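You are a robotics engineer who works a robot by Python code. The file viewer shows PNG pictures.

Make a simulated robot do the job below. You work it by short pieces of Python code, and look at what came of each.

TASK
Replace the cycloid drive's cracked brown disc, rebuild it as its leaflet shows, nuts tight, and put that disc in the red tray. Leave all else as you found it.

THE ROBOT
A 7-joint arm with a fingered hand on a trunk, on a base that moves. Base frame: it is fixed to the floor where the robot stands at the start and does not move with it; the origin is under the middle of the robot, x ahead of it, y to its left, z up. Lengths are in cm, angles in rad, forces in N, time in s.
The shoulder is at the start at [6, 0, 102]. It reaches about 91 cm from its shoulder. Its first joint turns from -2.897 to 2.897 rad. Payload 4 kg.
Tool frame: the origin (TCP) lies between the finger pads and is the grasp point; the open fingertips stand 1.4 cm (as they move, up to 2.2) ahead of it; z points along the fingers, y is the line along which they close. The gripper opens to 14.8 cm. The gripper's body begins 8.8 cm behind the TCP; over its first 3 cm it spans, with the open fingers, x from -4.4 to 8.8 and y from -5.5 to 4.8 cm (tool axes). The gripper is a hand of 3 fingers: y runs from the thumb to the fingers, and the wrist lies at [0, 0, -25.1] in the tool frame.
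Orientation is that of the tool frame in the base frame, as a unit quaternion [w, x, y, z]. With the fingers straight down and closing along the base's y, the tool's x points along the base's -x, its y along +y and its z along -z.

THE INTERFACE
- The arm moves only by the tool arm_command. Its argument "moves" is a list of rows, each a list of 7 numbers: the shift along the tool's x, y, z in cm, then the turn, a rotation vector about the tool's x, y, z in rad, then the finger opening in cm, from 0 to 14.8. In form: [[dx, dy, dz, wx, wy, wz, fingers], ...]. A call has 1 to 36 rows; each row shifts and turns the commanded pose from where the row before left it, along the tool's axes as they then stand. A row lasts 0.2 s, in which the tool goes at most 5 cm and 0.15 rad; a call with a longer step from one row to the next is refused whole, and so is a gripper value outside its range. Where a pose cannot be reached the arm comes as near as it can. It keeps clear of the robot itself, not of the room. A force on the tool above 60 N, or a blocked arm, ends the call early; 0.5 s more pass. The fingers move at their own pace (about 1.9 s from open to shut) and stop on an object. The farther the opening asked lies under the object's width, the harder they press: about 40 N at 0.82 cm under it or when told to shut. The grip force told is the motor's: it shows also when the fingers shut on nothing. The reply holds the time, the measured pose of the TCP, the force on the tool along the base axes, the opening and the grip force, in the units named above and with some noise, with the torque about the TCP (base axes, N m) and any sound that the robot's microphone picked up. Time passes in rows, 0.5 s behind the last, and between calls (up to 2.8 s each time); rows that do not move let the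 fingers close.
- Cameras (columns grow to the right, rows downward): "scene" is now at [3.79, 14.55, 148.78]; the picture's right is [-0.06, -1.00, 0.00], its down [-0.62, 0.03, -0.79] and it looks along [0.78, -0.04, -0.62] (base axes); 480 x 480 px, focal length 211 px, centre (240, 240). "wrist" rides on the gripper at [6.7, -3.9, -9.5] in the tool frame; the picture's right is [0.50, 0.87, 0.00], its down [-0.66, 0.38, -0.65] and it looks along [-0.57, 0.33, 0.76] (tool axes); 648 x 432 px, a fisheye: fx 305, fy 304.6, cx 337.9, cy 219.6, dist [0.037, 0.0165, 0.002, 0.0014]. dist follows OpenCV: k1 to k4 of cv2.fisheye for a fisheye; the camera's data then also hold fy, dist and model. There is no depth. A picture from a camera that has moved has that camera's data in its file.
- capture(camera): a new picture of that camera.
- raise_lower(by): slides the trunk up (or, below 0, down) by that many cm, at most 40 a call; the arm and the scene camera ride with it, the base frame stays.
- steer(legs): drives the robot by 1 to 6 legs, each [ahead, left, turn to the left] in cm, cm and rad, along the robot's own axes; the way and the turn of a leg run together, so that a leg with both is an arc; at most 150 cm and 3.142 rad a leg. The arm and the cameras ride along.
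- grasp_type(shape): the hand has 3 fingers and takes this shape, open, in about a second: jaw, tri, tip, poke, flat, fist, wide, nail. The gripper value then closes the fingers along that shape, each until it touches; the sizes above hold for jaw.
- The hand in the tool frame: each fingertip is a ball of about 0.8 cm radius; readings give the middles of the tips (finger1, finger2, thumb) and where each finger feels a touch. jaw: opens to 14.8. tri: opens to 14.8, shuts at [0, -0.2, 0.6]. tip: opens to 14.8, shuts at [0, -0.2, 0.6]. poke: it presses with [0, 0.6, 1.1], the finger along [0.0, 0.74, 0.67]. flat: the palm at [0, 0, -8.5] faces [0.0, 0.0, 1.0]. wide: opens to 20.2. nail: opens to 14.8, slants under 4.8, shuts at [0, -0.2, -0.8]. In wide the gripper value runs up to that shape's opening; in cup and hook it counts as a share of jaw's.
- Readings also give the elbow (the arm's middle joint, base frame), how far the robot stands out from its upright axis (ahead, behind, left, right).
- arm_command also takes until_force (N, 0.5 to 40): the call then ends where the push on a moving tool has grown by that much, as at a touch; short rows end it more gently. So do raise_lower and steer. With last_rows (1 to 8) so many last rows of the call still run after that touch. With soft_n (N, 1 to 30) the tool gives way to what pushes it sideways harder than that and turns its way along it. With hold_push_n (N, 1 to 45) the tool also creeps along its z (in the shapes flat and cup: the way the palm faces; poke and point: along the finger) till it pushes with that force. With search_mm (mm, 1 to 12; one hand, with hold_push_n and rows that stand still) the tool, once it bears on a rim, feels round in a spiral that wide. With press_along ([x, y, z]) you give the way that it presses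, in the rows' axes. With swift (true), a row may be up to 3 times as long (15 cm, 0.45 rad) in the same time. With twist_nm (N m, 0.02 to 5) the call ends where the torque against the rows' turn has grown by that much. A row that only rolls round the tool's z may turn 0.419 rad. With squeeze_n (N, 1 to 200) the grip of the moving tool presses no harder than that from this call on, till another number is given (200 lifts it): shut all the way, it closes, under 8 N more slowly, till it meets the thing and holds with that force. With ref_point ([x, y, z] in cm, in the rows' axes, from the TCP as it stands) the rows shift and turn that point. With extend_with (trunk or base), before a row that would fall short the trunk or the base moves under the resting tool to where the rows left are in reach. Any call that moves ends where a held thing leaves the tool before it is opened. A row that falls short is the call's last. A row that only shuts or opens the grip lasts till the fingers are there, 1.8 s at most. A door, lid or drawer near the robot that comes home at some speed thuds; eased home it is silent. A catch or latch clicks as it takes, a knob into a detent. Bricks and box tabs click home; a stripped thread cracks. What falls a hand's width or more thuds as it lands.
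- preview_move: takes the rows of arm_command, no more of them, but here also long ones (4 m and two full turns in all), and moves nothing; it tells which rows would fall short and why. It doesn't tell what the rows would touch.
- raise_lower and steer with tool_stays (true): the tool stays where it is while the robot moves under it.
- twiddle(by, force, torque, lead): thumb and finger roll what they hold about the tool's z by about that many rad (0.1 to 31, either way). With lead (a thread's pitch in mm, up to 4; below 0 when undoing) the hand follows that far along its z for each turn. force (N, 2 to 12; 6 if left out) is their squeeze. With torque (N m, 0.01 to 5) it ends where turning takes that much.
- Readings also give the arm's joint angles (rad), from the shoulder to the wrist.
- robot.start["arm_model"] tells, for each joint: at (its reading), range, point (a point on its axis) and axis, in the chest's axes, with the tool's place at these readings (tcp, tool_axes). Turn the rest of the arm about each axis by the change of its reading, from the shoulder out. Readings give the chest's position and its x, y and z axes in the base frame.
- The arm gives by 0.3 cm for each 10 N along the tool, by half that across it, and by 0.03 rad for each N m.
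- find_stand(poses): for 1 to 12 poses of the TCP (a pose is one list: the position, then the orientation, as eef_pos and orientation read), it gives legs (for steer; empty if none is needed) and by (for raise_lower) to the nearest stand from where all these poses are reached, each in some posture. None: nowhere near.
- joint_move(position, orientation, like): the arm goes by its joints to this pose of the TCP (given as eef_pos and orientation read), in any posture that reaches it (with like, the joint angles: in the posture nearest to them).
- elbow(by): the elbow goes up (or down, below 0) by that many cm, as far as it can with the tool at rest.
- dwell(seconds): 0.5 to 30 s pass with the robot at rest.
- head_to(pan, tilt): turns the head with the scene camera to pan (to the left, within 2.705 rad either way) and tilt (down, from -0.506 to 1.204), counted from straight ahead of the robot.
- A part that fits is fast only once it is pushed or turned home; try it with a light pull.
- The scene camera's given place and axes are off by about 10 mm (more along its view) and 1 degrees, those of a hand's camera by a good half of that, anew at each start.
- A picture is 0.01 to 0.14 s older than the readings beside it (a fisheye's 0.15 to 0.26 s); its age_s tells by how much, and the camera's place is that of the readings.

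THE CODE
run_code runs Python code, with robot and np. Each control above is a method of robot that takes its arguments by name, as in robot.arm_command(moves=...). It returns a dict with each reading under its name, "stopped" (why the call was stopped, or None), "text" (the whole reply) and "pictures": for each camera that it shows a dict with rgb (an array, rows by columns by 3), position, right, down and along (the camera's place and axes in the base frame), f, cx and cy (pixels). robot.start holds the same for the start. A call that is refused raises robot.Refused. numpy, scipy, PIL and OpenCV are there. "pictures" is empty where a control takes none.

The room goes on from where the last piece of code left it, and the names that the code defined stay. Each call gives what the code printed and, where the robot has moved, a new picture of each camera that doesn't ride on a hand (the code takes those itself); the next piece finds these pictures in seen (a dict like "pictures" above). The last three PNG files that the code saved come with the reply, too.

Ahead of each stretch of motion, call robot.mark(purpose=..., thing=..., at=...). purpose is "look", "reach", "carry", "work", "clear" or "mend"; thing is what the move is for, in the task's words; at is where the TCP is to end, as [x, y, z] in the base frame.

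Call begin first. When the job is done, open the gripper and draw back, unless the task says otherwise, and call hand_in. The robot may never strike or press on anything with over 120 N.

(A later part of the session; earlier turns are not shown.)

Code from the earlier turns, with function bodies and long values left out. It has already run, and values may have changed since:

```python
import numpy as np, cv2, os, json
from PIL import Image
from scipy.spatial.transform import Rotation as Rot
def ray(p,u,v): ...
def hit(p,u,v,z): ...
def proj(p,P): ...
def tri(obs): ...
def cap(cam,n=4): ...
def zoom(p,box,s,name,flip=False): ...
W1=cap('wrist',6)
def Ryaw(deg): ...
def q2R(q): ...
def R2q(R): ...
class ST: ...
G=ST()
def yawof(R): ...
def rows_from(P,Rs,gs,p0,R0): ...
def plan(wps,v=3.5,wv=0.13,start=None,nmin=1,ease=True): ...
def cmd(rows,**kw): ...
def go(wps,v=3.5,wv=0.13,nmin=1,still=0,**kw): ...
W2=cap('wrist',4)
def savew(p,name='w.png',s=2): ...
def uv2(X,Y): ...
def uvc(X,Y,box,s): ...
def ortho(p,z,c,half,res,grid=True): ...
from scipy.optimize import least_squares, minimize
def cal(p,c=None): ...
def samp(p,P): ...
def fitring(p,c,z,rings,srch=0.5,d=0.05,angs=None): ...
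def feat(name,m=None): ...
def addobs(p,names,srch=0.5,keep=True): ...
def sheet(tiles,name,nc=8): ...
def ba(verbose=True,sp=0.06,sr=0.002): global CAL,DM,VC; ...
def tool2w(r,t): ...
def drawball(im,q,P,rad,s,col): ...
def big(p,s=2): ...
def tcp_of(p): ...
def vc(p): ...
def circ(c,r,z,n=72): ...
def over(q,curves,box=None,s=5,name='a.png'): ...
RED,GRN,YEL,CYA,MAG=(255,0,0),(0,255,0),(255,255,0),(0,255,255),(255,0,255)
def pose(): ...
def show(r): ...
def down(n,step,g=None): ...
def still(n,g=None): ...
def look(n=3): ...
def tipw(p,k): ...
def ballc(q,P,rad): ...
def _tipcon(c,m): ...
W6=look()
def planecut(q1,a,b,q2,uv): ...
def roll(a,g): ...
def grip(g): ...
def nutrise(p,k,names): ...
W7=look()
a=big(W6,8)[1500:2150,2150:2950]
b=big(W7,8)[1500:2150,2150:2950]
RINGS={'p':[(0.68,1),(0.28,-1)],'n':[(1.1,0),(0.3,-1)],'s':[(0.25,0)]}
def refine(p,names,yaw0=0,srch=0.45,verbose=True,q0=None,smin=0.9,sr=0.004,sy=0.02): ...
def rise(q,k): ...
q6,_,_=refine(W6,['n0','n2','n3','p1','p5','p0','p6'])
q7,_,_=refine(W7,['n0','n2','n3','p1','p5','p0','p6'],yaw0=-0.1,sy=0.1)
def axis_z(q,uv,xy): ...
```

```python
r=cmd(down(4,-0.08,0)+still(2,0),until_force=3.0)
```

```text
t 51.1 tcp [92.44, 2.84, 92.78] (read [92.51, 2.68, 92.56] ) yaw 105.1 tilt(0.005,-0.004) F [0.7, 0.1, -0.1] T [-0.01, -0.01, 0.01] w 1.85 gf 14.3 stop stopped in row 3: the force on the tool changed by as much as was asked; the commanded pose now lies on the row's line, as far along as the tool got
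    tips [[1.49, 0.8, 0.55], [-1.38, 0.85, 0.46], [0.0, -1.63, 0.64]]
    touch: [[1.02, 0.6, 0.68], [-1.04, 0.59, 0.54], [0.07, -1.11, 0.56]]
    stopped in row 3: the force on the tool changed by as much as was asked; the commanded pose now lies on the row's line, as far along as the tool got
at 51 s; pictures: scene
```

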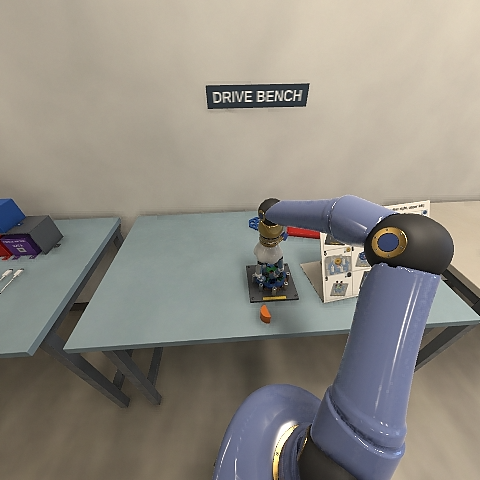

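```python
def brief(r):
    t,R=pose(); print('t',r['clock'],'tcp',np.round(t,2).tolist(),'yaw %.1f'%yawof(R),'F',r.get('mean force',r['force']),'T',r['torque'],'w',r['width'],'gf',r['gripper_force'],'j7',r['joint angles'][6],r['stopped'] or '',[l for l in r['text'].split('\n') if 'sound' in l or 'heard' in l])
def qcmd(rows,**kw):
    r=robot.arm_command(moves=rows,**kw); G.r=r; G.grip=rows[-1][6]; G.log.append(r); brief(r); return r
def undo_stroke(back,a=5.6,lift=0.2,op=3.0):
    return qcmd(grip(op)+down(1,back,op)+roll(a,op)+grip(0)+roll(-a,0)+down(1,-lift,0)+still(2,0))
N1=['n0','n2','n3','p1','p5','p0','p6']
r=undo_stroke(0.03)
p=look();q,_,_=refine(p,N1);rise(q,1)
if r['mean force'][2]<-1.5:
    r=undo_stroke(0.16)
    p=look();q,_,_=refine(p,N1);rise(q,1)
savew(p)
```

```text
t 60.1 tcp [92.47, 2.75, 92.62] yaw 105.2 F [-0.9, -0.35, -3.81] T [0.01, 0.02, 0.02] w 1.83 gf 14.4 j7 -2.932  []
pinned on ['n0', 'n2', 'n3', 'p1', 'p5', 'p0', 'p6'] rms 0.52 shift [-0.04 -0.01 -0.  ] rot [-0.0039 -0.0003 -0.0003] tcp [92.42  2.74 92.62] yaw 105.2
nut 1 rise 0.21 side [0.02 0.02]
t 69.7 tcp [92.43, 2.89, 92.75] yaw 105.1 F [-0.87, -1.31, -3.4] T [-0.04, 0.01, 0.03] w 1.94 gf 14.3 j7 -2.936  []
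pinned on ['n0', 'n2', 'n3', 'p1', 'p5', 'p0', 'p6'] rms 0.50 shift [ 0.02 -0.09 -0.02] rot [-0.0047 -0.0008 -0.0009] tcp [92.44  2.79 92.72] yaw 105.1
nut 1 rise 0.31 side [0.02 0.01]
at 70 s; pictures: scene, w.png
```

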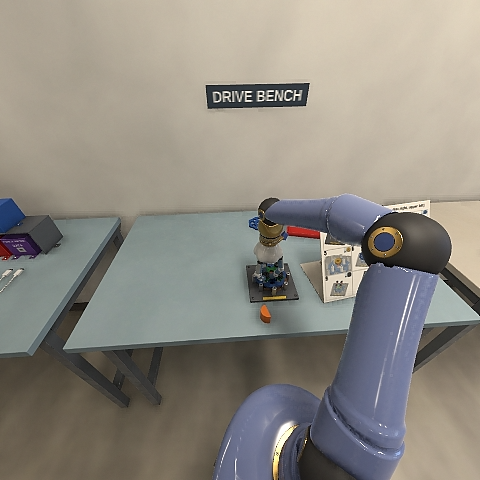

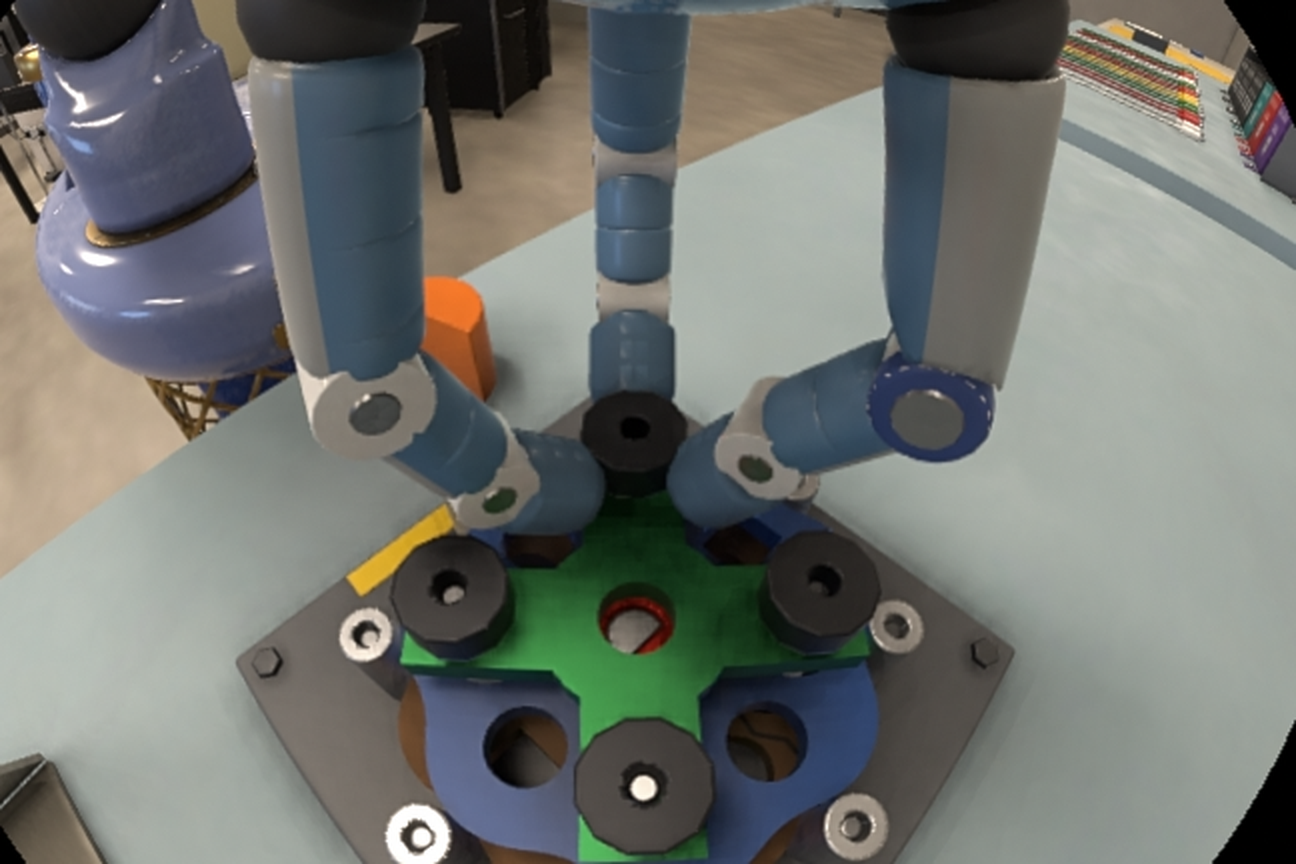

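```python
for i in range(3):
    r=undo_stroke(0.13)
    p=look();q,_,_=refine(p,N1);rise(q,1)
    if r['mean force'][2]>-1.5: break
savew(p)
```

```text
t 79.1 tcp [92.44, 2.66, 93.05] yaw 105.5 F [0.12, 0.19, -0.29] T [0.01, 0.02, 0.0] w 2.21 gf 10.1 j7 -2.957  []
pinned on ['n0', 'n2', 'n3', 'p1', 'p5', 'p0', 'p6'] rms 0.53 shift [-0.01  0.02 -0.09] rot [-0.0016 -0.0005 -0.0006] tcp [92.43  2.68 92.96] yaw 105.5
nut 1 rise 0.56 side [-0.03 -0.02]
at 79 s; pictures: scene, w.png
```

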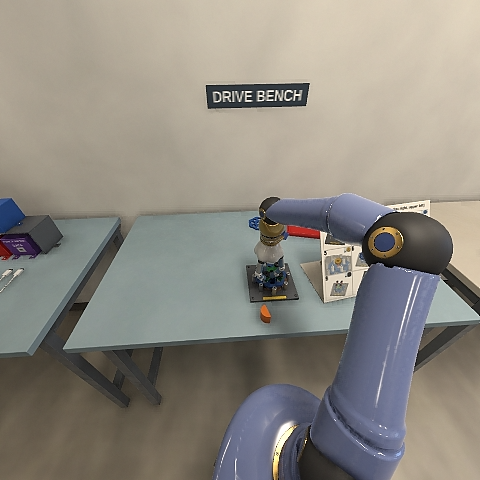

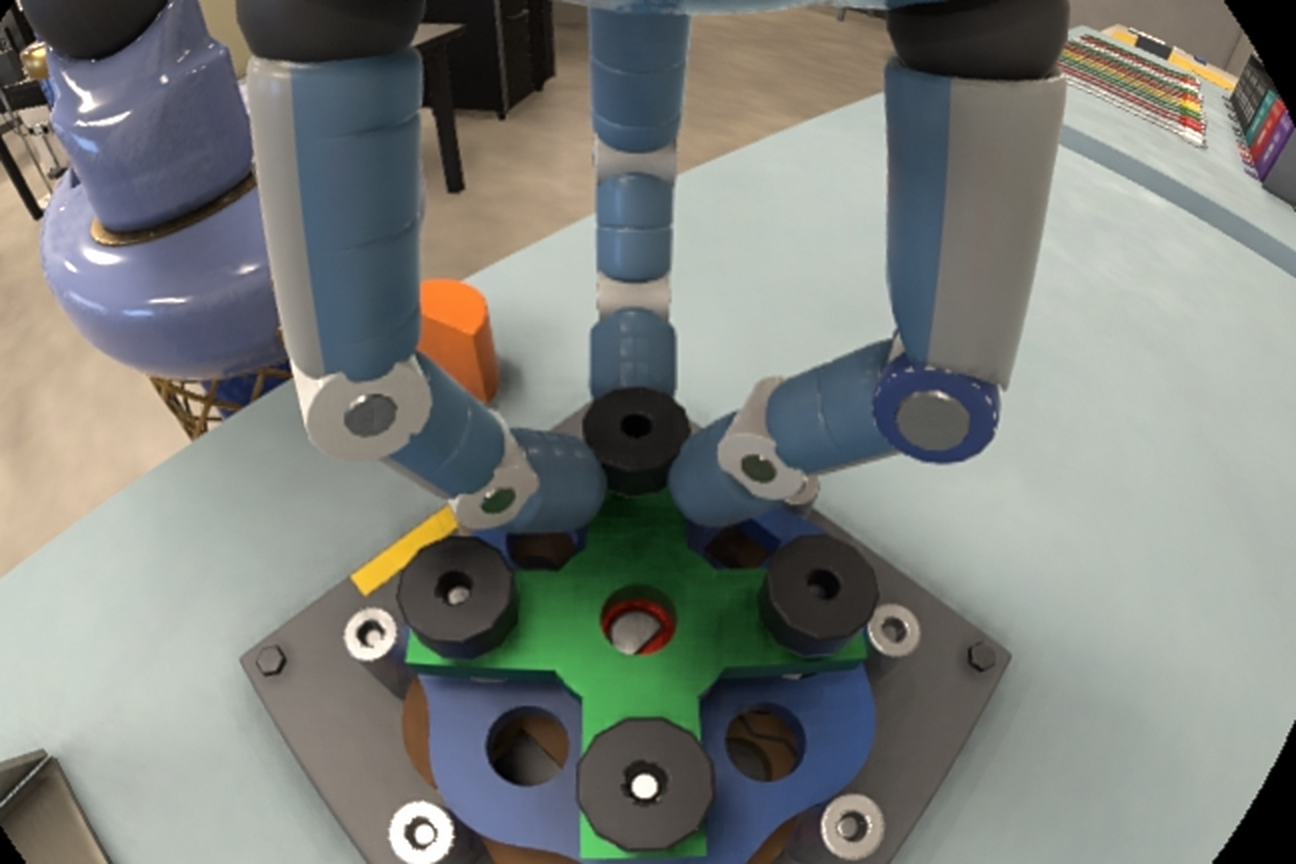

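```python
W8=p;q8=q
def hitx(q,u,v,x): d=ray(q,u,v);return q['position']+d*(x-q['position'][0])/d[0]
for nm,uv in dict(left=(42,248),lowleft=(85,335),bottom=(160,375),bottom2=(220,378),lat_top=(150,380),lat_bot=(193,438),ringL=(92,232),ringF=(170,232)).items():
    print(nm,[np.round(hitx(q8,*uv2(*uv),x),1).tolist() for x in (40,46,54,60)])
zoom(W8,(648-170,432-240,648,432),5,'a.png',True)
q2=vc(W2)
print('spare',[np.round(hit(q2,*uv2(*uv),85.5),1) for uv in [(551,184),(666,181),(595,152),(595,206)]])
print('tray',[np.round(hit(q2,*uv2(*uv),87.3),1) for uv in [(762,146),(752,222),(951,257),(922,176)]])
print('orange',[np.round(hit(q2,*uv2(*uv),89.3),1) for uv in [(485,747),(438,805)]])
print('table edge',[np.round(hit(q8,*uv2(*uv),85),1) for uv in [(10,572),(560,228),(880,93)]])
```

```text
left [[40.0, -13.0, 84.2], [46.0, -12.0, 86.1], [54.0, -10.7, 88.6], [60.0, -9.7, 90.5]]
lowleft [[40.0, -14.0, 75.1], [46.0, -12.9, 77.9], [54.0, -11.4, 81.7], [60.0, -10.3, 84.5]]
bottom [[40.0, -10.1, 67.0], [46.0, -9.4, 70.7], [54.0, -8.5, 75.5], [60.0, -7.8, 79.2]]
bottom2 [[40.0, -5.0, 62.8], [46.0, -4.8, 66.9], [54.0, -4.6, 72.3], [60.0, -4.4, 76.4]]
lat_top [[40.0, -11.3, 67.1], [46.0, -10.5, 70.8], [54.0, -9.4, 75.6], [60.0, -8.5, 79.3]]
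lat_bot [[40.0, -11.1, 57.9], [46.0, -10.3, 62.5], [54.0, -9.2, 68.7], [60.0, -8.4, 73.3]]
ringL [[40.0, -8.6, 83.2], [46.0, -8.1, 85.2], [54.0, -7.4, 87.9], [60.0, -6.8, 89.8]]
ringF [[40.0, -2.5, 79.7], [46.0, -2.6, 82.1], [54.0, -2.7, 85.2], [60.0, -2.8, 87.5]]
spare [array([131.7,   5.4,  85.5]), array([132.2,  -5.6,  85.5]), array([139. ,   1.4,  85.5]), array([127.2,   1.1,  85.5])]
tray [array([137.6, -15.7,  87.3]), array([121.7, -11.8,  87.3]), array([118.4, -28.6,  87.3]), array([133.8, -32.3,  87.3])]
orange [array([82.7,  4.1, 89.3]), array([80.4,  5.7, 89.3])]
table edge [array([ 75.6, -16.5,  85. ]), array([75.2, 14.7, 85. ]), array([75.1, 54.4, 85. ])]
at 79 s; pictures: a.png
```

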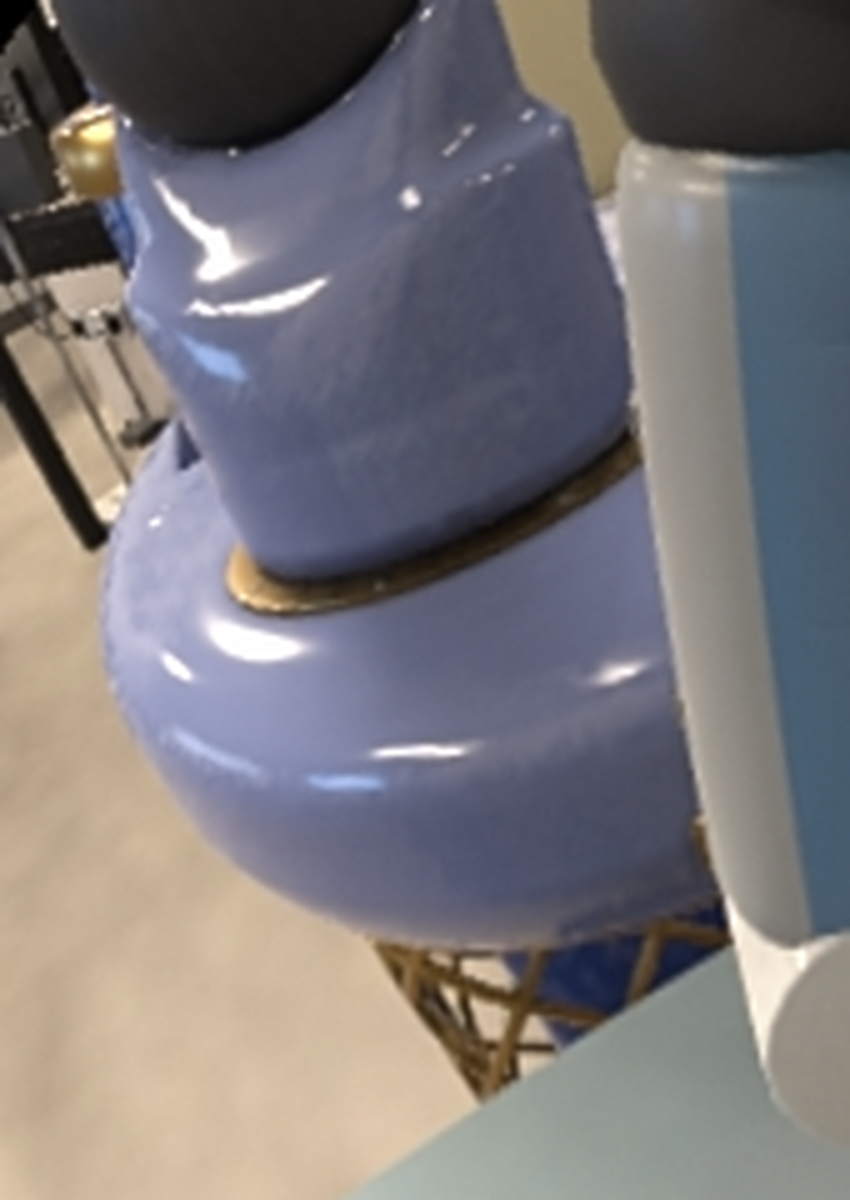

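```python
NUTPOS=[(86.0,14.5),(101.0,14.5),(96.0,14.5),(91.0,14.5)]
x,y=NUTPOS[0]
robot.mark(purpose="carry",thing="front-left nut to the bench",at=[x,y,86.5])
t,R=pose()
go([([t[0],t[1],94.6],100,0),([89.5,9.5,95.2],55,0),([x,y,90.5],18,0),([x,y,87.3],15,0)],v=2.5,wv=0.14)
cmd(down(12,0.1,0),until_force=2.5)
p=look();savew(p)
```

```text
t 82.3 tcp [85.8, 14.75, 87.25] (read [86.01, 14.66, 87.16] ) yaw 14.6 tilt(-0.000,-0.001) F [0.0, -0.2, -1.2] T [0.01, -0.01, -0.03] w 2.2 gf 9.5 stop None
    tips [[1.4, 0.7, 0.5], [-1.43, 0.87, 0.5], [-0.05, -1.67, 0.47]]
    touch: [[1.03, 0.45, 0.44], [-0.99, 0.49, 0.55], [0.08, -1.21, 0.56]]
t 84.7 tcp [85.94, 14.6, 86.43] (read [86.13, 14.61, 86.48] ) yaw 14.7 tilt(0.000,-0.001) F [-0.6, -0.3, 1.8] T [-0.01, -0.01, 0.0] w 2.13 gf 11.9 stop stopped in row 10: the force on the tool changed by as much as was asked; the commanded pose now lies on the row's line, as far along as the tool got
    tips [[1.44, 0.85, 0.48], [-1.52, 0.78, 0.53], [-0.05, -1.67, 0.47]]
    touch: [[0.93, 0.44, 0.51], [-0.92, 0.5, 0.62], [0.06, -1.22, 0.56]]
    stopped in row 10: the force on the tool changed by as much as was asked; the commanded pose now lies on the row's line, as far along as the tool got
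at 85 s; pictures: scene, w.png
```

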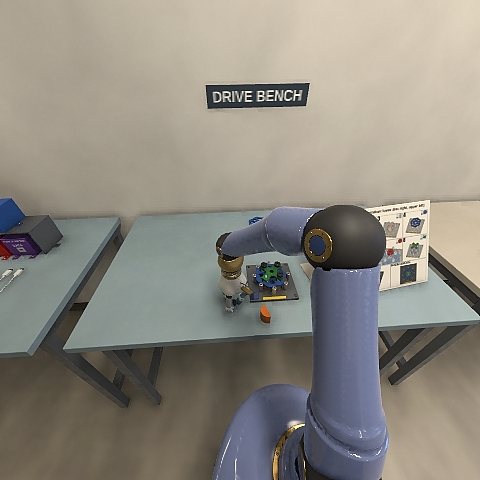

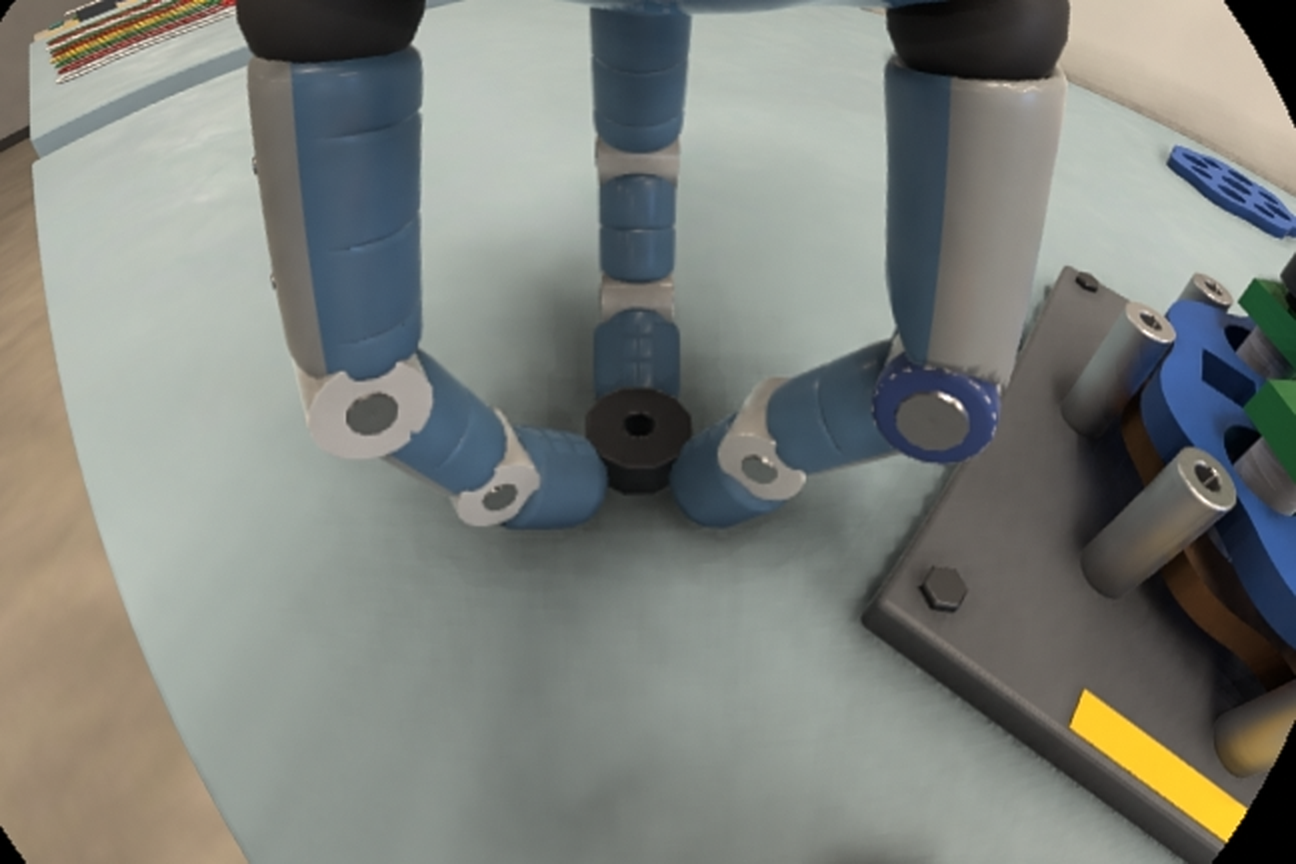

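```python
def release_to(k,yaw=-105,op=3.1):
    t,R=pose();f=feat('n%d'%k);y0=yawof(R)
    robot.mark(purpose="reach",thing="next nut of the drive",at=[f[0],f[1],92.65])
    G.grip=op
    mid=(t[:2]+f[:2])/2
    rows=grip(op)+plan([([t[0],t[1],89.5],y0-8,op),([t[0]*.85+f[0]*.15,t[1]*.85+f[1]*.15,94.5],y0+(yaw-y0)*0.3,op),([mid[0],mid[1],96.0],y0+(yaw-y0)*0.6,op),([f[0],f[1],94.6],yaw,op)],v=3,wv=0.145)+still(1,op)
    return qcmd(rows)
ALLP=['p%d'%i for i in range(8)]
release_to(0)
p=look();savew(p);q,t,R=refine(p,ALLP+['n0','n2','n3'],smin=1.25)
```

```text
t 89.5 tcp [97.49, 2.94, 94.65] yaw -105.0 F [0.2, -0.2, -0.1] T [-0.01, 0.01, 0.02] w 3.0 gf 0.1 j7 0.372  []
pinned on ['p1', 'p2', 'p3', 'p4', 'p6', 'n0'] rms 0.14 shift [ 0.    0.03 -0.  ] rot [ 0.0002  0.0047 -0.0018] tcp [97.49  2.97 94.65] yaw -105.1
at 90 s; pictures: scene, w.png
```

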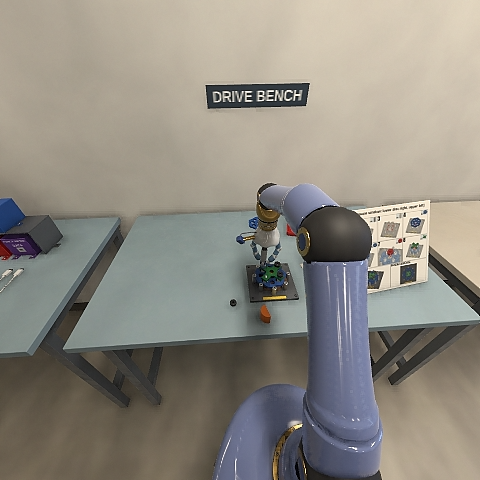

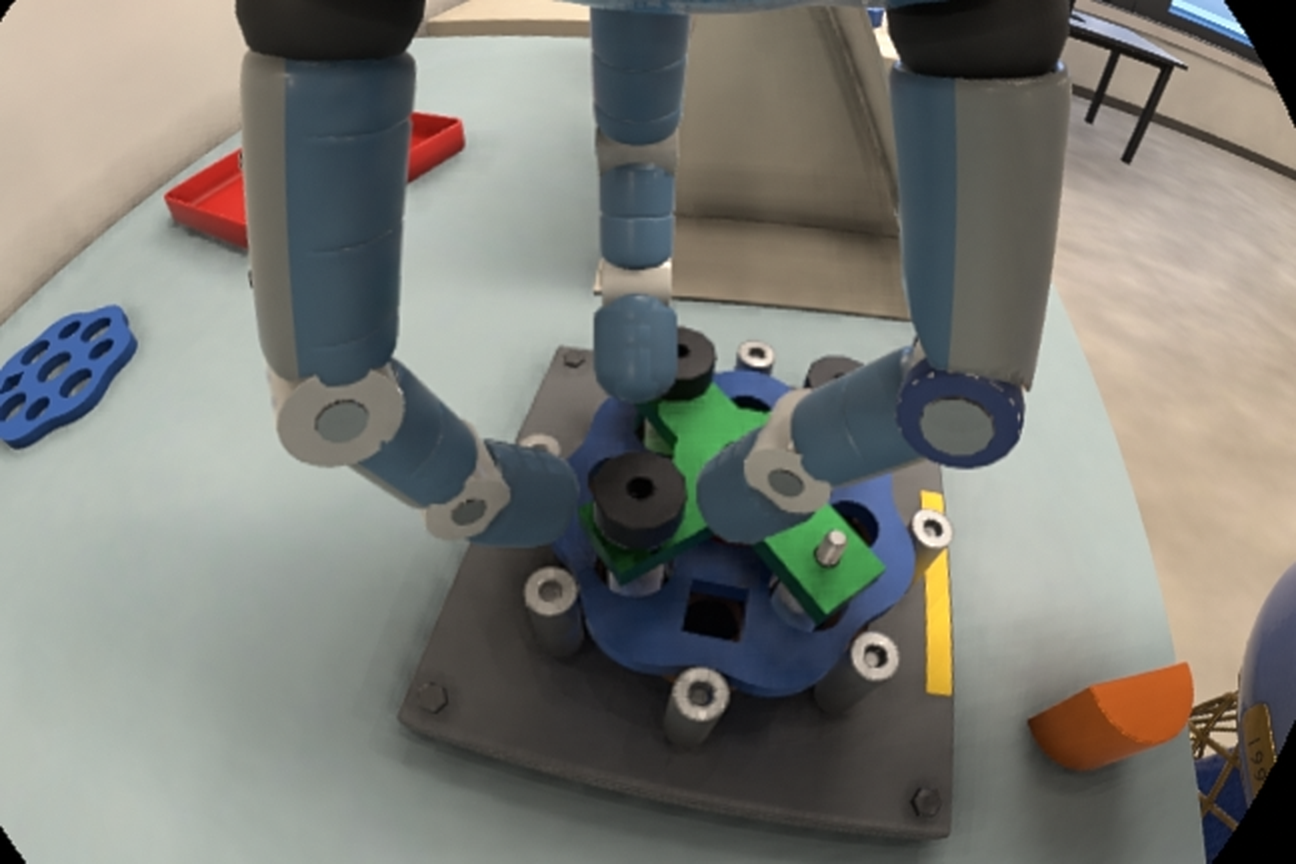

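```python
W9=p;addobs(W9,['p1','p2','p3','p4','p6','n0']);ba()
def delta_rows(d,n,g,dyaw=0,R=None):
    """world shift d in n rows"""
    if R is None: _,R=pose()
    t=np.zeros(3);Rs=[Rot.from_euler('z',dyaw*(i+1)/n,degrees=True)*R for i in range(n)]
    return rows_from([np.array(d)*(i+1)/n for i in range(n)],Rs,[g]*n,t,R)
def unscrew(k,t):
    f=feat('n%d'%k)
    robot.mark(purpose="work",thing="unscrew a nut",at=[f[0],f[1],92.9])
    d=np.array([f[0],f[1],92.66])-t
    a=G.r['joint angles'][6]+2.9
    rows=delta_rows([d[0],d[1],d[2]*0.3],1,3.1)+delta_rows([0,0,d[2]*0.5],2,3.1)+delta_rows([0,0,d[2]*0.2],1,3.1)+still(1,3.1)+grip(0)+roll(-a,0)
    qcmd(rows,squeeze_n=16)
    tot=a;A=5.72
    for i in range(3):
        qcmd(grip(3.0)+down(1,-0.04,3.0)+roll(A,3.0)+grip(0)+roll(-A,0)+still(1,0));tot+=A
        if G.r['stopped']: return
    for i in range(2):
        r=undo_stroke(-0.04 if i==0 else 0.13,a=A,lift=0.22);tot+=A
        if r['mean force'][2]>-1.5: break
    print('turns',tot/2/np.pi)
unscrew(0,t)
p=look();savew(p);q,t,R=refine(p,ALLP+['n2','n3'],smin=1.25);rise(q,0)
```

```text
p1 [ 0.03 -0.04] 1.53; p2 [ 0.01 -0.03] 1.76; p3 [ 0.03 -0.03] 1.58; p4 [ 0.05 -0.03] 1.75; p6 [ 0.04 -0.05] 1.61; n0 [ 0.   -0.04] 1.56; 
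CAL [ 0.0037 -0.004  -0.0027  0.3818 -0.3815 -0.2513] 
 sd [0.002  0.0021 0.0022 0.0374 0.0629 0.0636]
DM [9.4890e+01 3.4900e-01 1.4000e-02 6.1960e+00 8.9196e+01 3.5070e+00
 9.2068e+01 7.3500e+00 8.6600e+01] 
 sd [0.037 0.039 0.003 0.009 0.067 0.007 0.065]
rms px 0.2789672304977285
[[-0.02, -0.0, 0.01], [0.1, -0.04, -0.06], [-0.06, 0.02, 0.03], [0.05, 0.07, -0.03], [-0.07, -0.03, 0.03], [-0.05, -0.12, 0.05], [0.0, -0.01, -0.01]]
t 93.5 tcp [97.45, 2.65, 92.63] yaw 82.8 F [1.7, 3.0, -0.6] T [0.02, -0.03, -0.02] w 1.77 gf 16.1 j7 -2.587  []
t 101.8 tcp [97.29, 2.78, 92.69] yaw 83.0 F [2.4, 2.9, -1.8] T [0.02, -0.02, -0.04] w 1.83 gf 16.1 j7 -2.585  []
t 110.6 tcp [97.31, 2.81, 92.77] yaw 82.5 F [-0.2, -0.7, 0.3] T [-0.01, -0.01, -0.01] w 1.72 gf 15.8 j7 -2.587  []
t 118.9 tcp [97.33, 2.68, 92.72] yaw 82.9 F [2.4, 2.5, 0.7] T [0.0, 0.03, -0.01] w 2.03 gf 15.8 j7 -2.578  []
t 127.6 tcp [97.28, 2.82, 93.06] yaw 82.6 F [2.04, 0.34, -0.78] T [0.0, -0.06, 0.0] w 1.91 gf 16.2 j7 -2.592  []
turns 4.162220071739247
pinned on ['p0', 'p5', 'p6', 'p7', 'n2'] rms 0.42 shift [ 0.01 -0.06 -0.07] rot [-0.0004  0.001   0.0005] tcp [97.29  2.76 93.  ] yaw 82.6
nut 0 rise 0.63 side [-0.07 -0.02]
at 128 s; pictures: scene, w.png
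```

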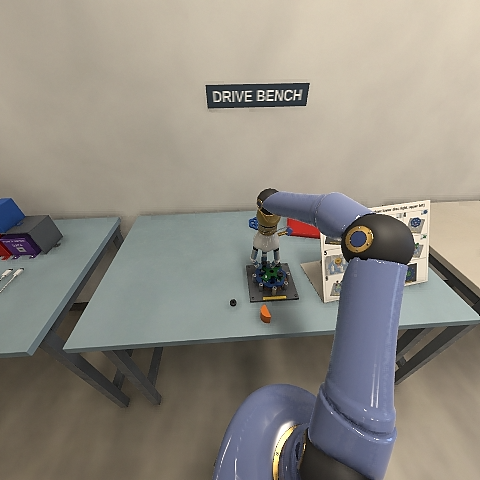

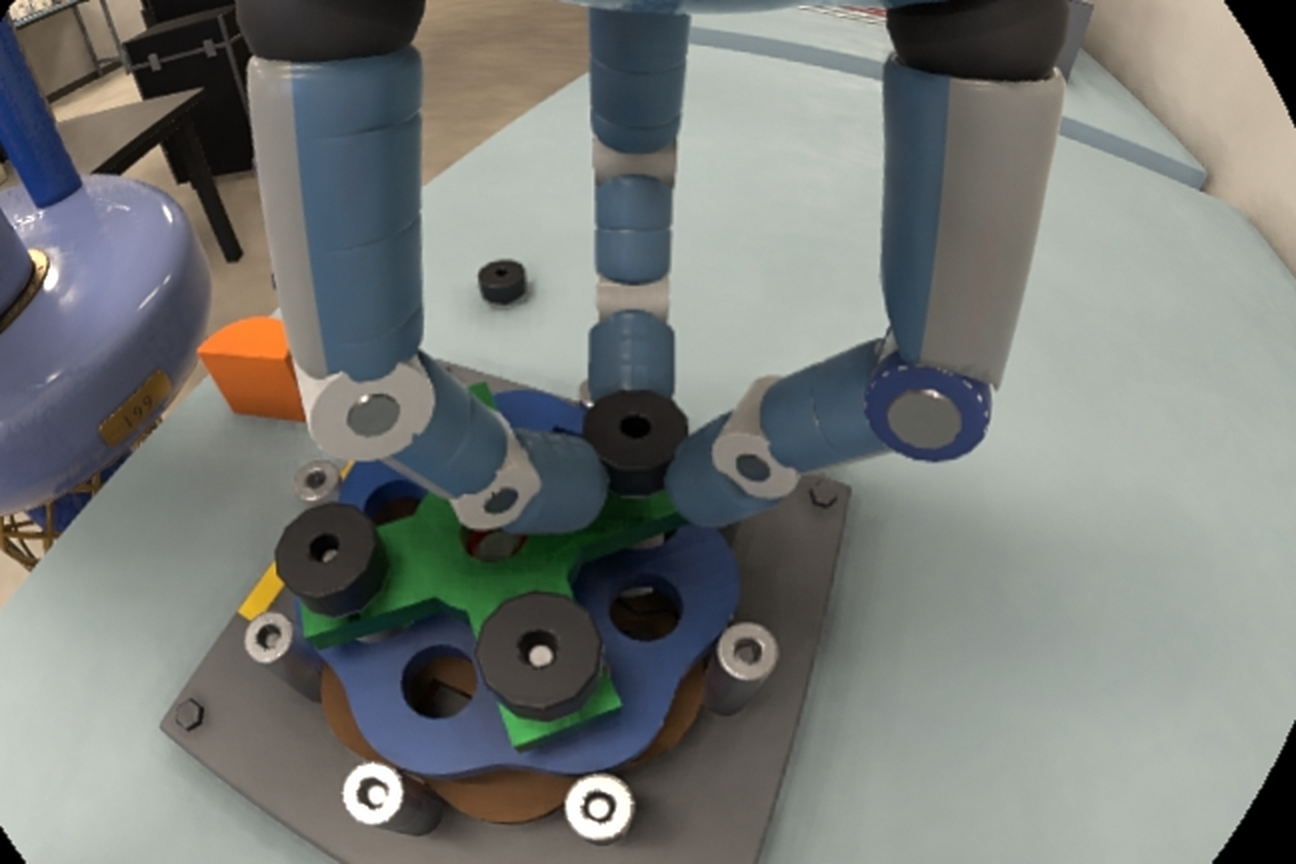

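```python
def park_nut(i,yaw=0):
    x,y=NUTPOS[i]
    robot.mark(purpose="carry",thing="nut to the bench",at=[x,y,86.5])
    t,R=pose();y0=yawof(R)
    rows=delta_rows([0,0,0.7],2,0)
    st=(t+[0,0,0.7],R)
    rows+=plan([([t[0],t[1],94.8],y0-4,0),([(t[0]+x)/2,(max(t[1],3)+y)/2,95.2],(y0+yaw)/2,0),([x,y,90.5],yaw+3,0),([x,y,87.0],yaw,0)],v=2.5,wv=0.14,start=st)
    qcmd(rows)
    qcmd(down(8,0.1,0),until_force=2.5)
park_nut(1,-5)
release_to(3)
p=look();savew(p);q,t,R=refine(p,ALLP+['n2','n3'],smin=1.25)
```

```text
t 131.3 tcp [100.84, 14.36, 86.81] yaw -5.0 F [-0.5, 0.8, 0.4] T [0.02, 0.01, 0.01] w 1.92 gf 16.4 j7 -1.005  []
t 133.2 tcp [100.99, 14.48, 86.42] yaw -4.9 F [0.8, 0.6, 0.8] T [-0.02, 0.01, 0.02] w 1.92 gf 16.2 j7 -0.991 stopped in row 7: the force on the tool changed by as much as was asked; the commanded pose now lies on the row's line, as far along as the tool got []
t 137.5 tcp [97.32, -2.24, 94.56] yaw -105.0 F [0.0, -0.5, 0.6] T [-0.02, 0.02, 0.02] w 3.25 gf 0.1 j7 0.265  []
pinned on ['p0', 'p1', 'p4', 'n2', 'n3'] rms 0.45 shift [0.01 0.21 0.02] rot [-0.0008  0.0058 -0.0033] tcp [97.34 -2.03 94.59] yaw -105.2
at 138 s; pictures: scene, w.png
```

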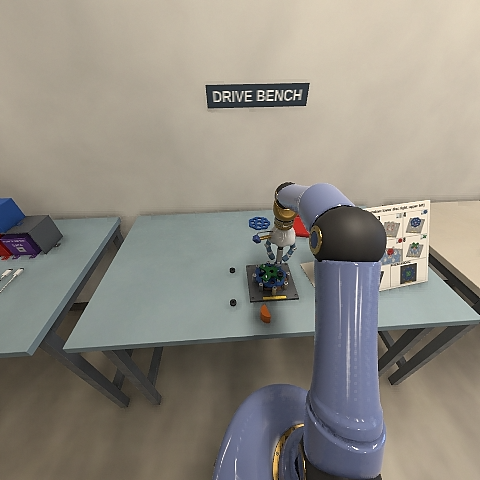

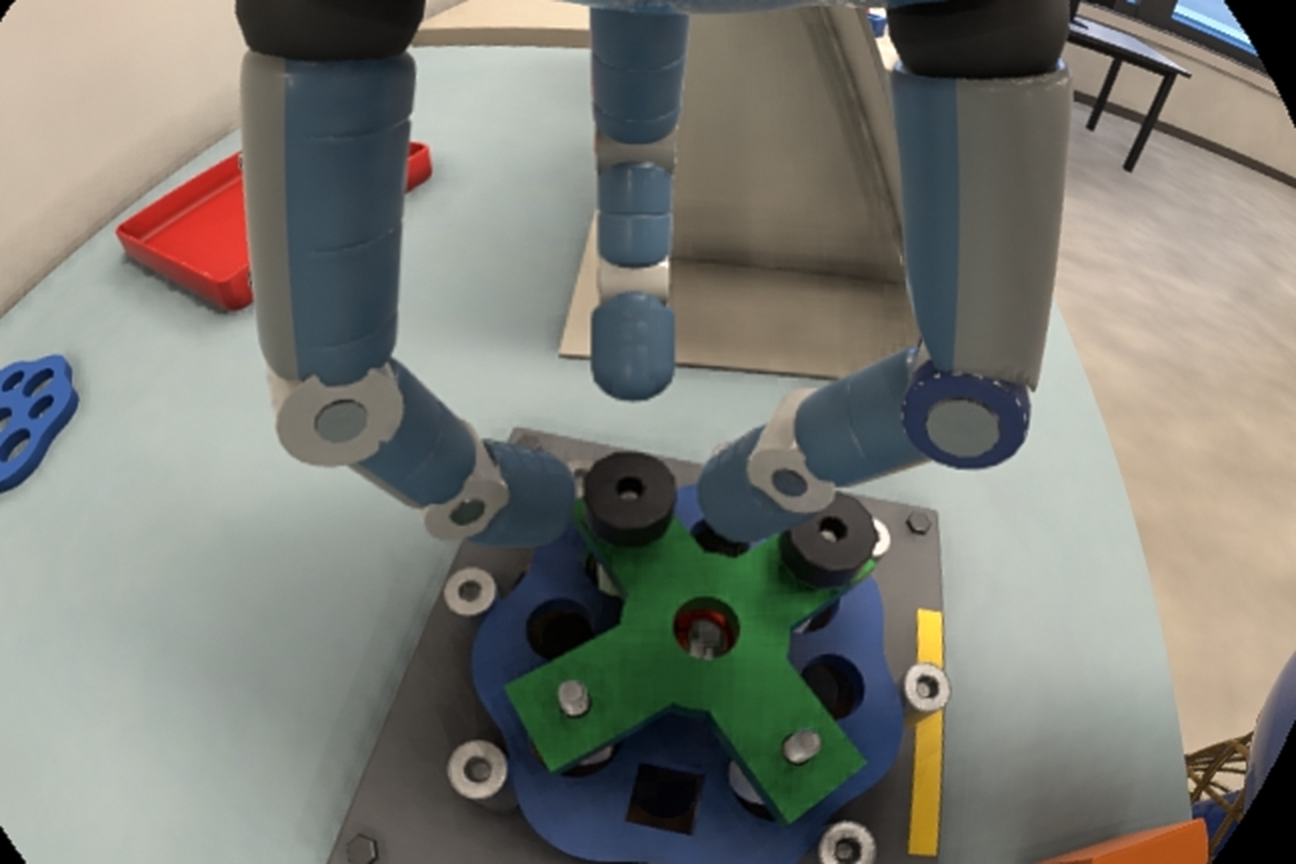

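```python
S=cap('scene',4)
tt,RR=pose()
im=Image.fromarray(S['rgb']).crop((235,195,335,295)).resize((1000,1000),Image.BICUBIC);im=np.array(im)
off=np.array([0,0])
for rad in (0,7.76,10,12):
    for zt in (-9.5,-13):
        P=tt+RR.apply([rad*0.866,-rad*0.5,zt]);uv=proj(S,P);cv2.circle(im,(int((uv[0]-235)*10),int((uv[1]-195)*10)),5,(255,0,0),-1)
for P in ([86,14.5,86],[101,14.5,86],feat('p4'),feat('p2')):
    uv=proj(S,P);cv2.circle(im,(int((uv[0]-235)*10),int((uv[1]-195)*10)),5,(0,255,0),-1)
Image.fromarray(im).save('a.png')
print(planecut(vc(W1),uv2(690,402),uv2(768,12),q,uv2(868,20)))
```

```text
[ 93.18150383 -15.02074017 100.41924911]
at 138 s; pictures: a.png
```

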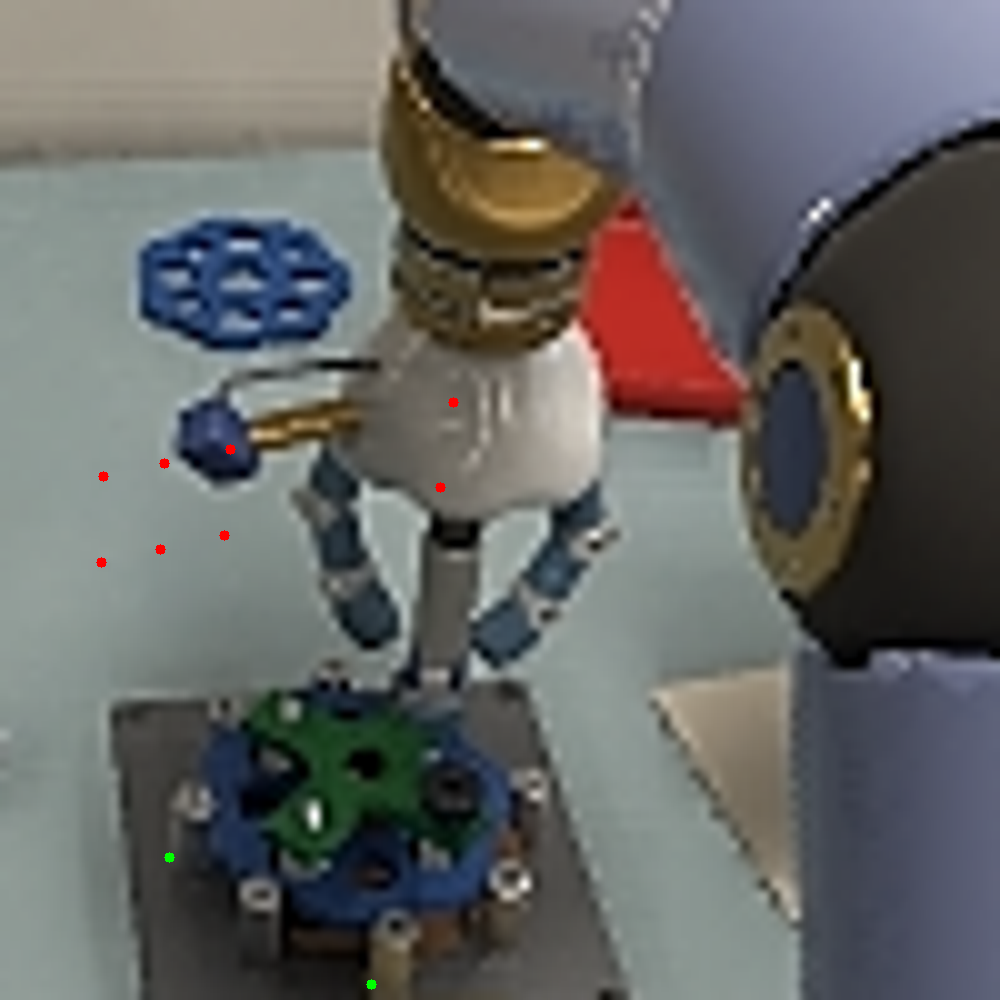

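```python
W10=p
unscrew(3,t)
p=look();savew(p);q,t,R=refine(p,ALLP+['n2'],smin=1.25);rise(q,3)
```

```text
t 141.4 tcp [97.52, -2.18, 92.55] yaw 76.5 F [-1.1, 5.3, 0.3] T [0.02, 0.0, -0.04] w 1.67 gf 15.8 j7 -2.594  []
t 150.8 tcp [97.49, -2.22, 92.98] yaw 76.1 F [0.1, 0.4, 0.7] T [0.01, 0.03, -0.02] w 1.78 gf 15.7 j7 -2.594  []
t 159.3 tcp [97.52, -2.24, 92.81] yaw 76.3 F [-0.7, -1.1, 2.4] T [0.0, 0.03, -0.03] w 1.88 gf 15.8 j7 -2.602  []
t 167.8 tcp [97.62, -2.51, 92.71] yaw 76.3 F [1.9, -0.6, 0.5] T [0.03, -0.02, -0.01] w 1.96 gf 15.5 j7 -2.594  []
t 176.8 tcp [97.5, -2.2, 92.97] yaw 76.3 F [-1.06, 2.8, -1.3] T [0.04, -0.04, -0.02] w 2.04 gf 15.6 j7 -2.599  []
turns 4.145190492828414
pinned on ['p1', 'p5', 'p6', 'p7'] rms 0.17 shift [-0.07  0.01  0.02] rot [0.0025 0.001  0.0024] tcp [97.43 -2.19 92.99] yaw 76.4
nut 3 rise 0.47 side [0.01 0.  ]
at 177 s; pictures: scene, w.png
```

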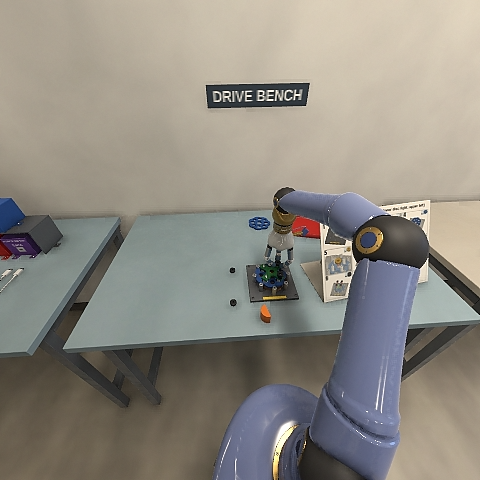

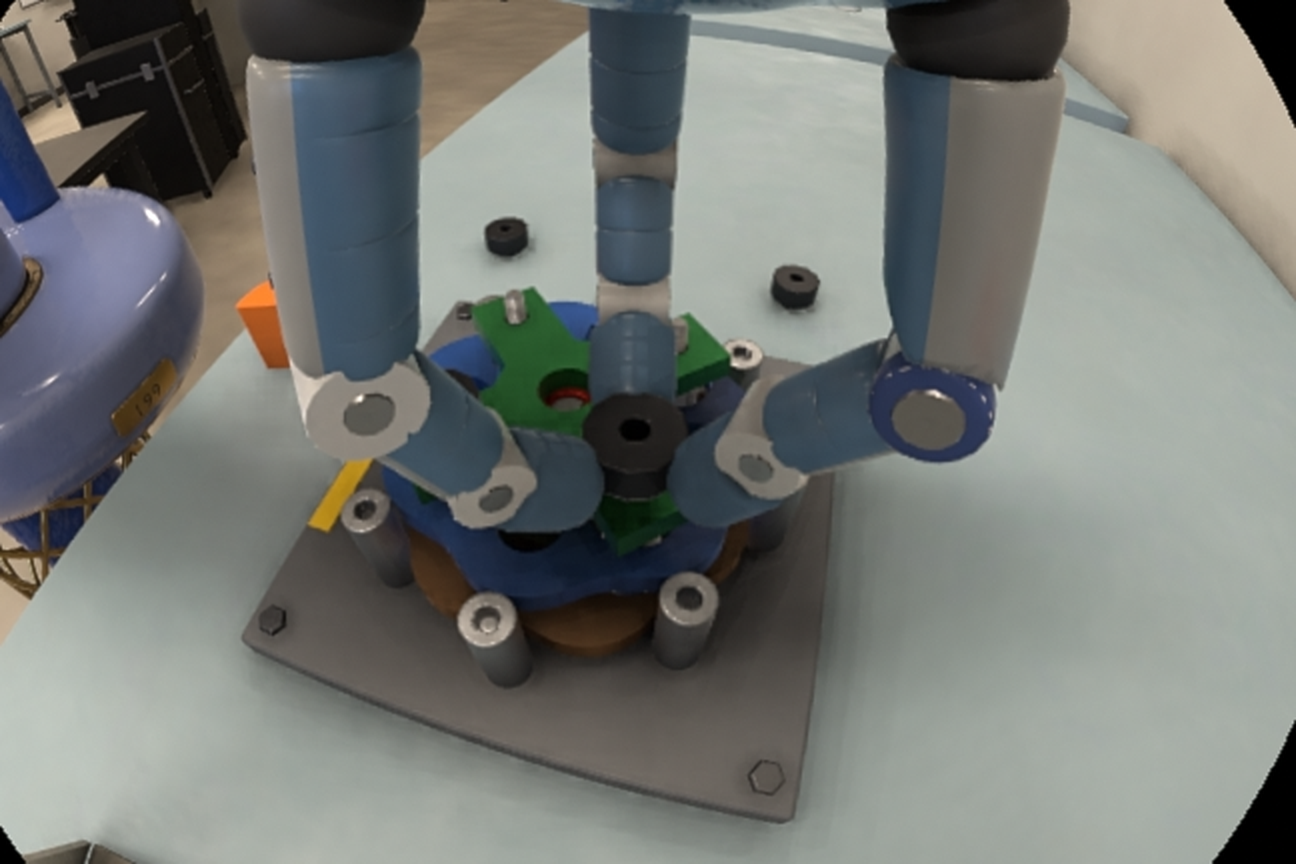

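```python
r=qcmd(down(5,-0.14,0),until_force=3.5)
p=look();q,t,R=refine(p,ALLP+['n2'],smin=1.25);rise(q,3)
```

```text
t 178.3 tcp [97.58, -2.31, 93.72] yaw 76.0 F [-0.1, 0.8, -0.6] T [0.02, -0.01, 0.0] w 2.13 gf 11.3 j7 -2.601  []
pinned on ['p1', 'p5', 'p6', 'p7'] rms 0.30 shift [-0.1  -0.01 -0.05] rot [0.0035 0.0016 0.0025] tcp [97.48 -2.32 93.67] yaw 76.2
nut 3 rise 0.98 side [0.11 0.05]
at 178 s; pictures: scene
```

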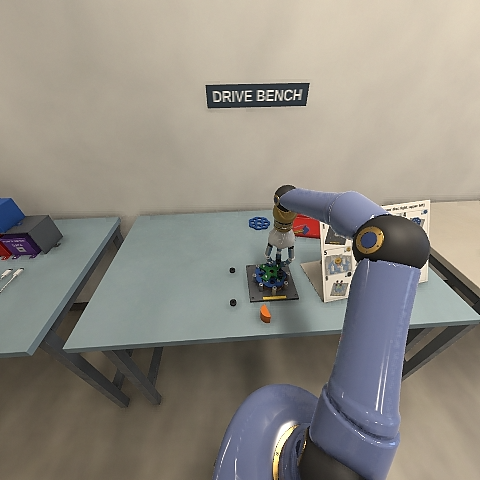

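```python
def park_nut(i,yaw=0,pre=0.7):
    x,y=NUTPOS[i]
    robot.mark(purpose="carry",thing="nut to the bench",at=[x,y,86.5])
    t,R=pose();y0=yawof(R)
    rows=delta_rows([0,0,pre],2,0) if pre else []
    st=(t+[0,0,pre],R)
    rows+=plan([([t[0],t[1],94.8],y0-4,0),([(t[0]+x)/2,(max(t[1],3)+y)/2,95.2],(y0+yaw)/2,0),([x,y,90.5],yaw+3,0),([x,y,87.0],yaw,0)],v=2.5,wv=0.14,start=st)
    qcmd(rows)
    qcmd(down(8,0.1,0),until_force=2.5)
park_nut(2,0,pre=0)
release_to(2)
p=look();savew(p);q,t,R=refine(p,ALLP+['n2'],smin=1.25)
```

```text
t 181.4 tcp [95.93, 14.57, 87.02] yaw 0.3 F [0.3, -0.4, 0.6] T [-0.01, 0.02, 0.02] w 2.18 gf 11.1 j7 -1.049  []
t 183.7 tcp [95.8, 14.58, 86.5] yaw 0.0 F [-0.2, -0.9, 1.9] T [0.0, -0.05, 0.0] w 2.08 gf 11.0 j7 -1.038 stopped in row 8: the force on the tool changed by as much as was asked; the commanded pose now lies on the row's line, as far along as the tool got []
t 188.0 tcp [92.32, -2.17, 94.46] yaw -104.9 F [1.1, 0.3, -0.2] T [0.01, -0.01, 0.03] w 2.96 gf 0.0 j7 0.244  []
pinned on ['p0', 'p1', 'p2', 'p3', 'p4', 'n2'] rms 0.27 shift [0.06 0.08 0.03] rot [-0.0002  0.0019  0.0024] tcp [92.38 -2.09 94.48] yaw -104.8
at 188 s; pictures: scene, w.png
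```

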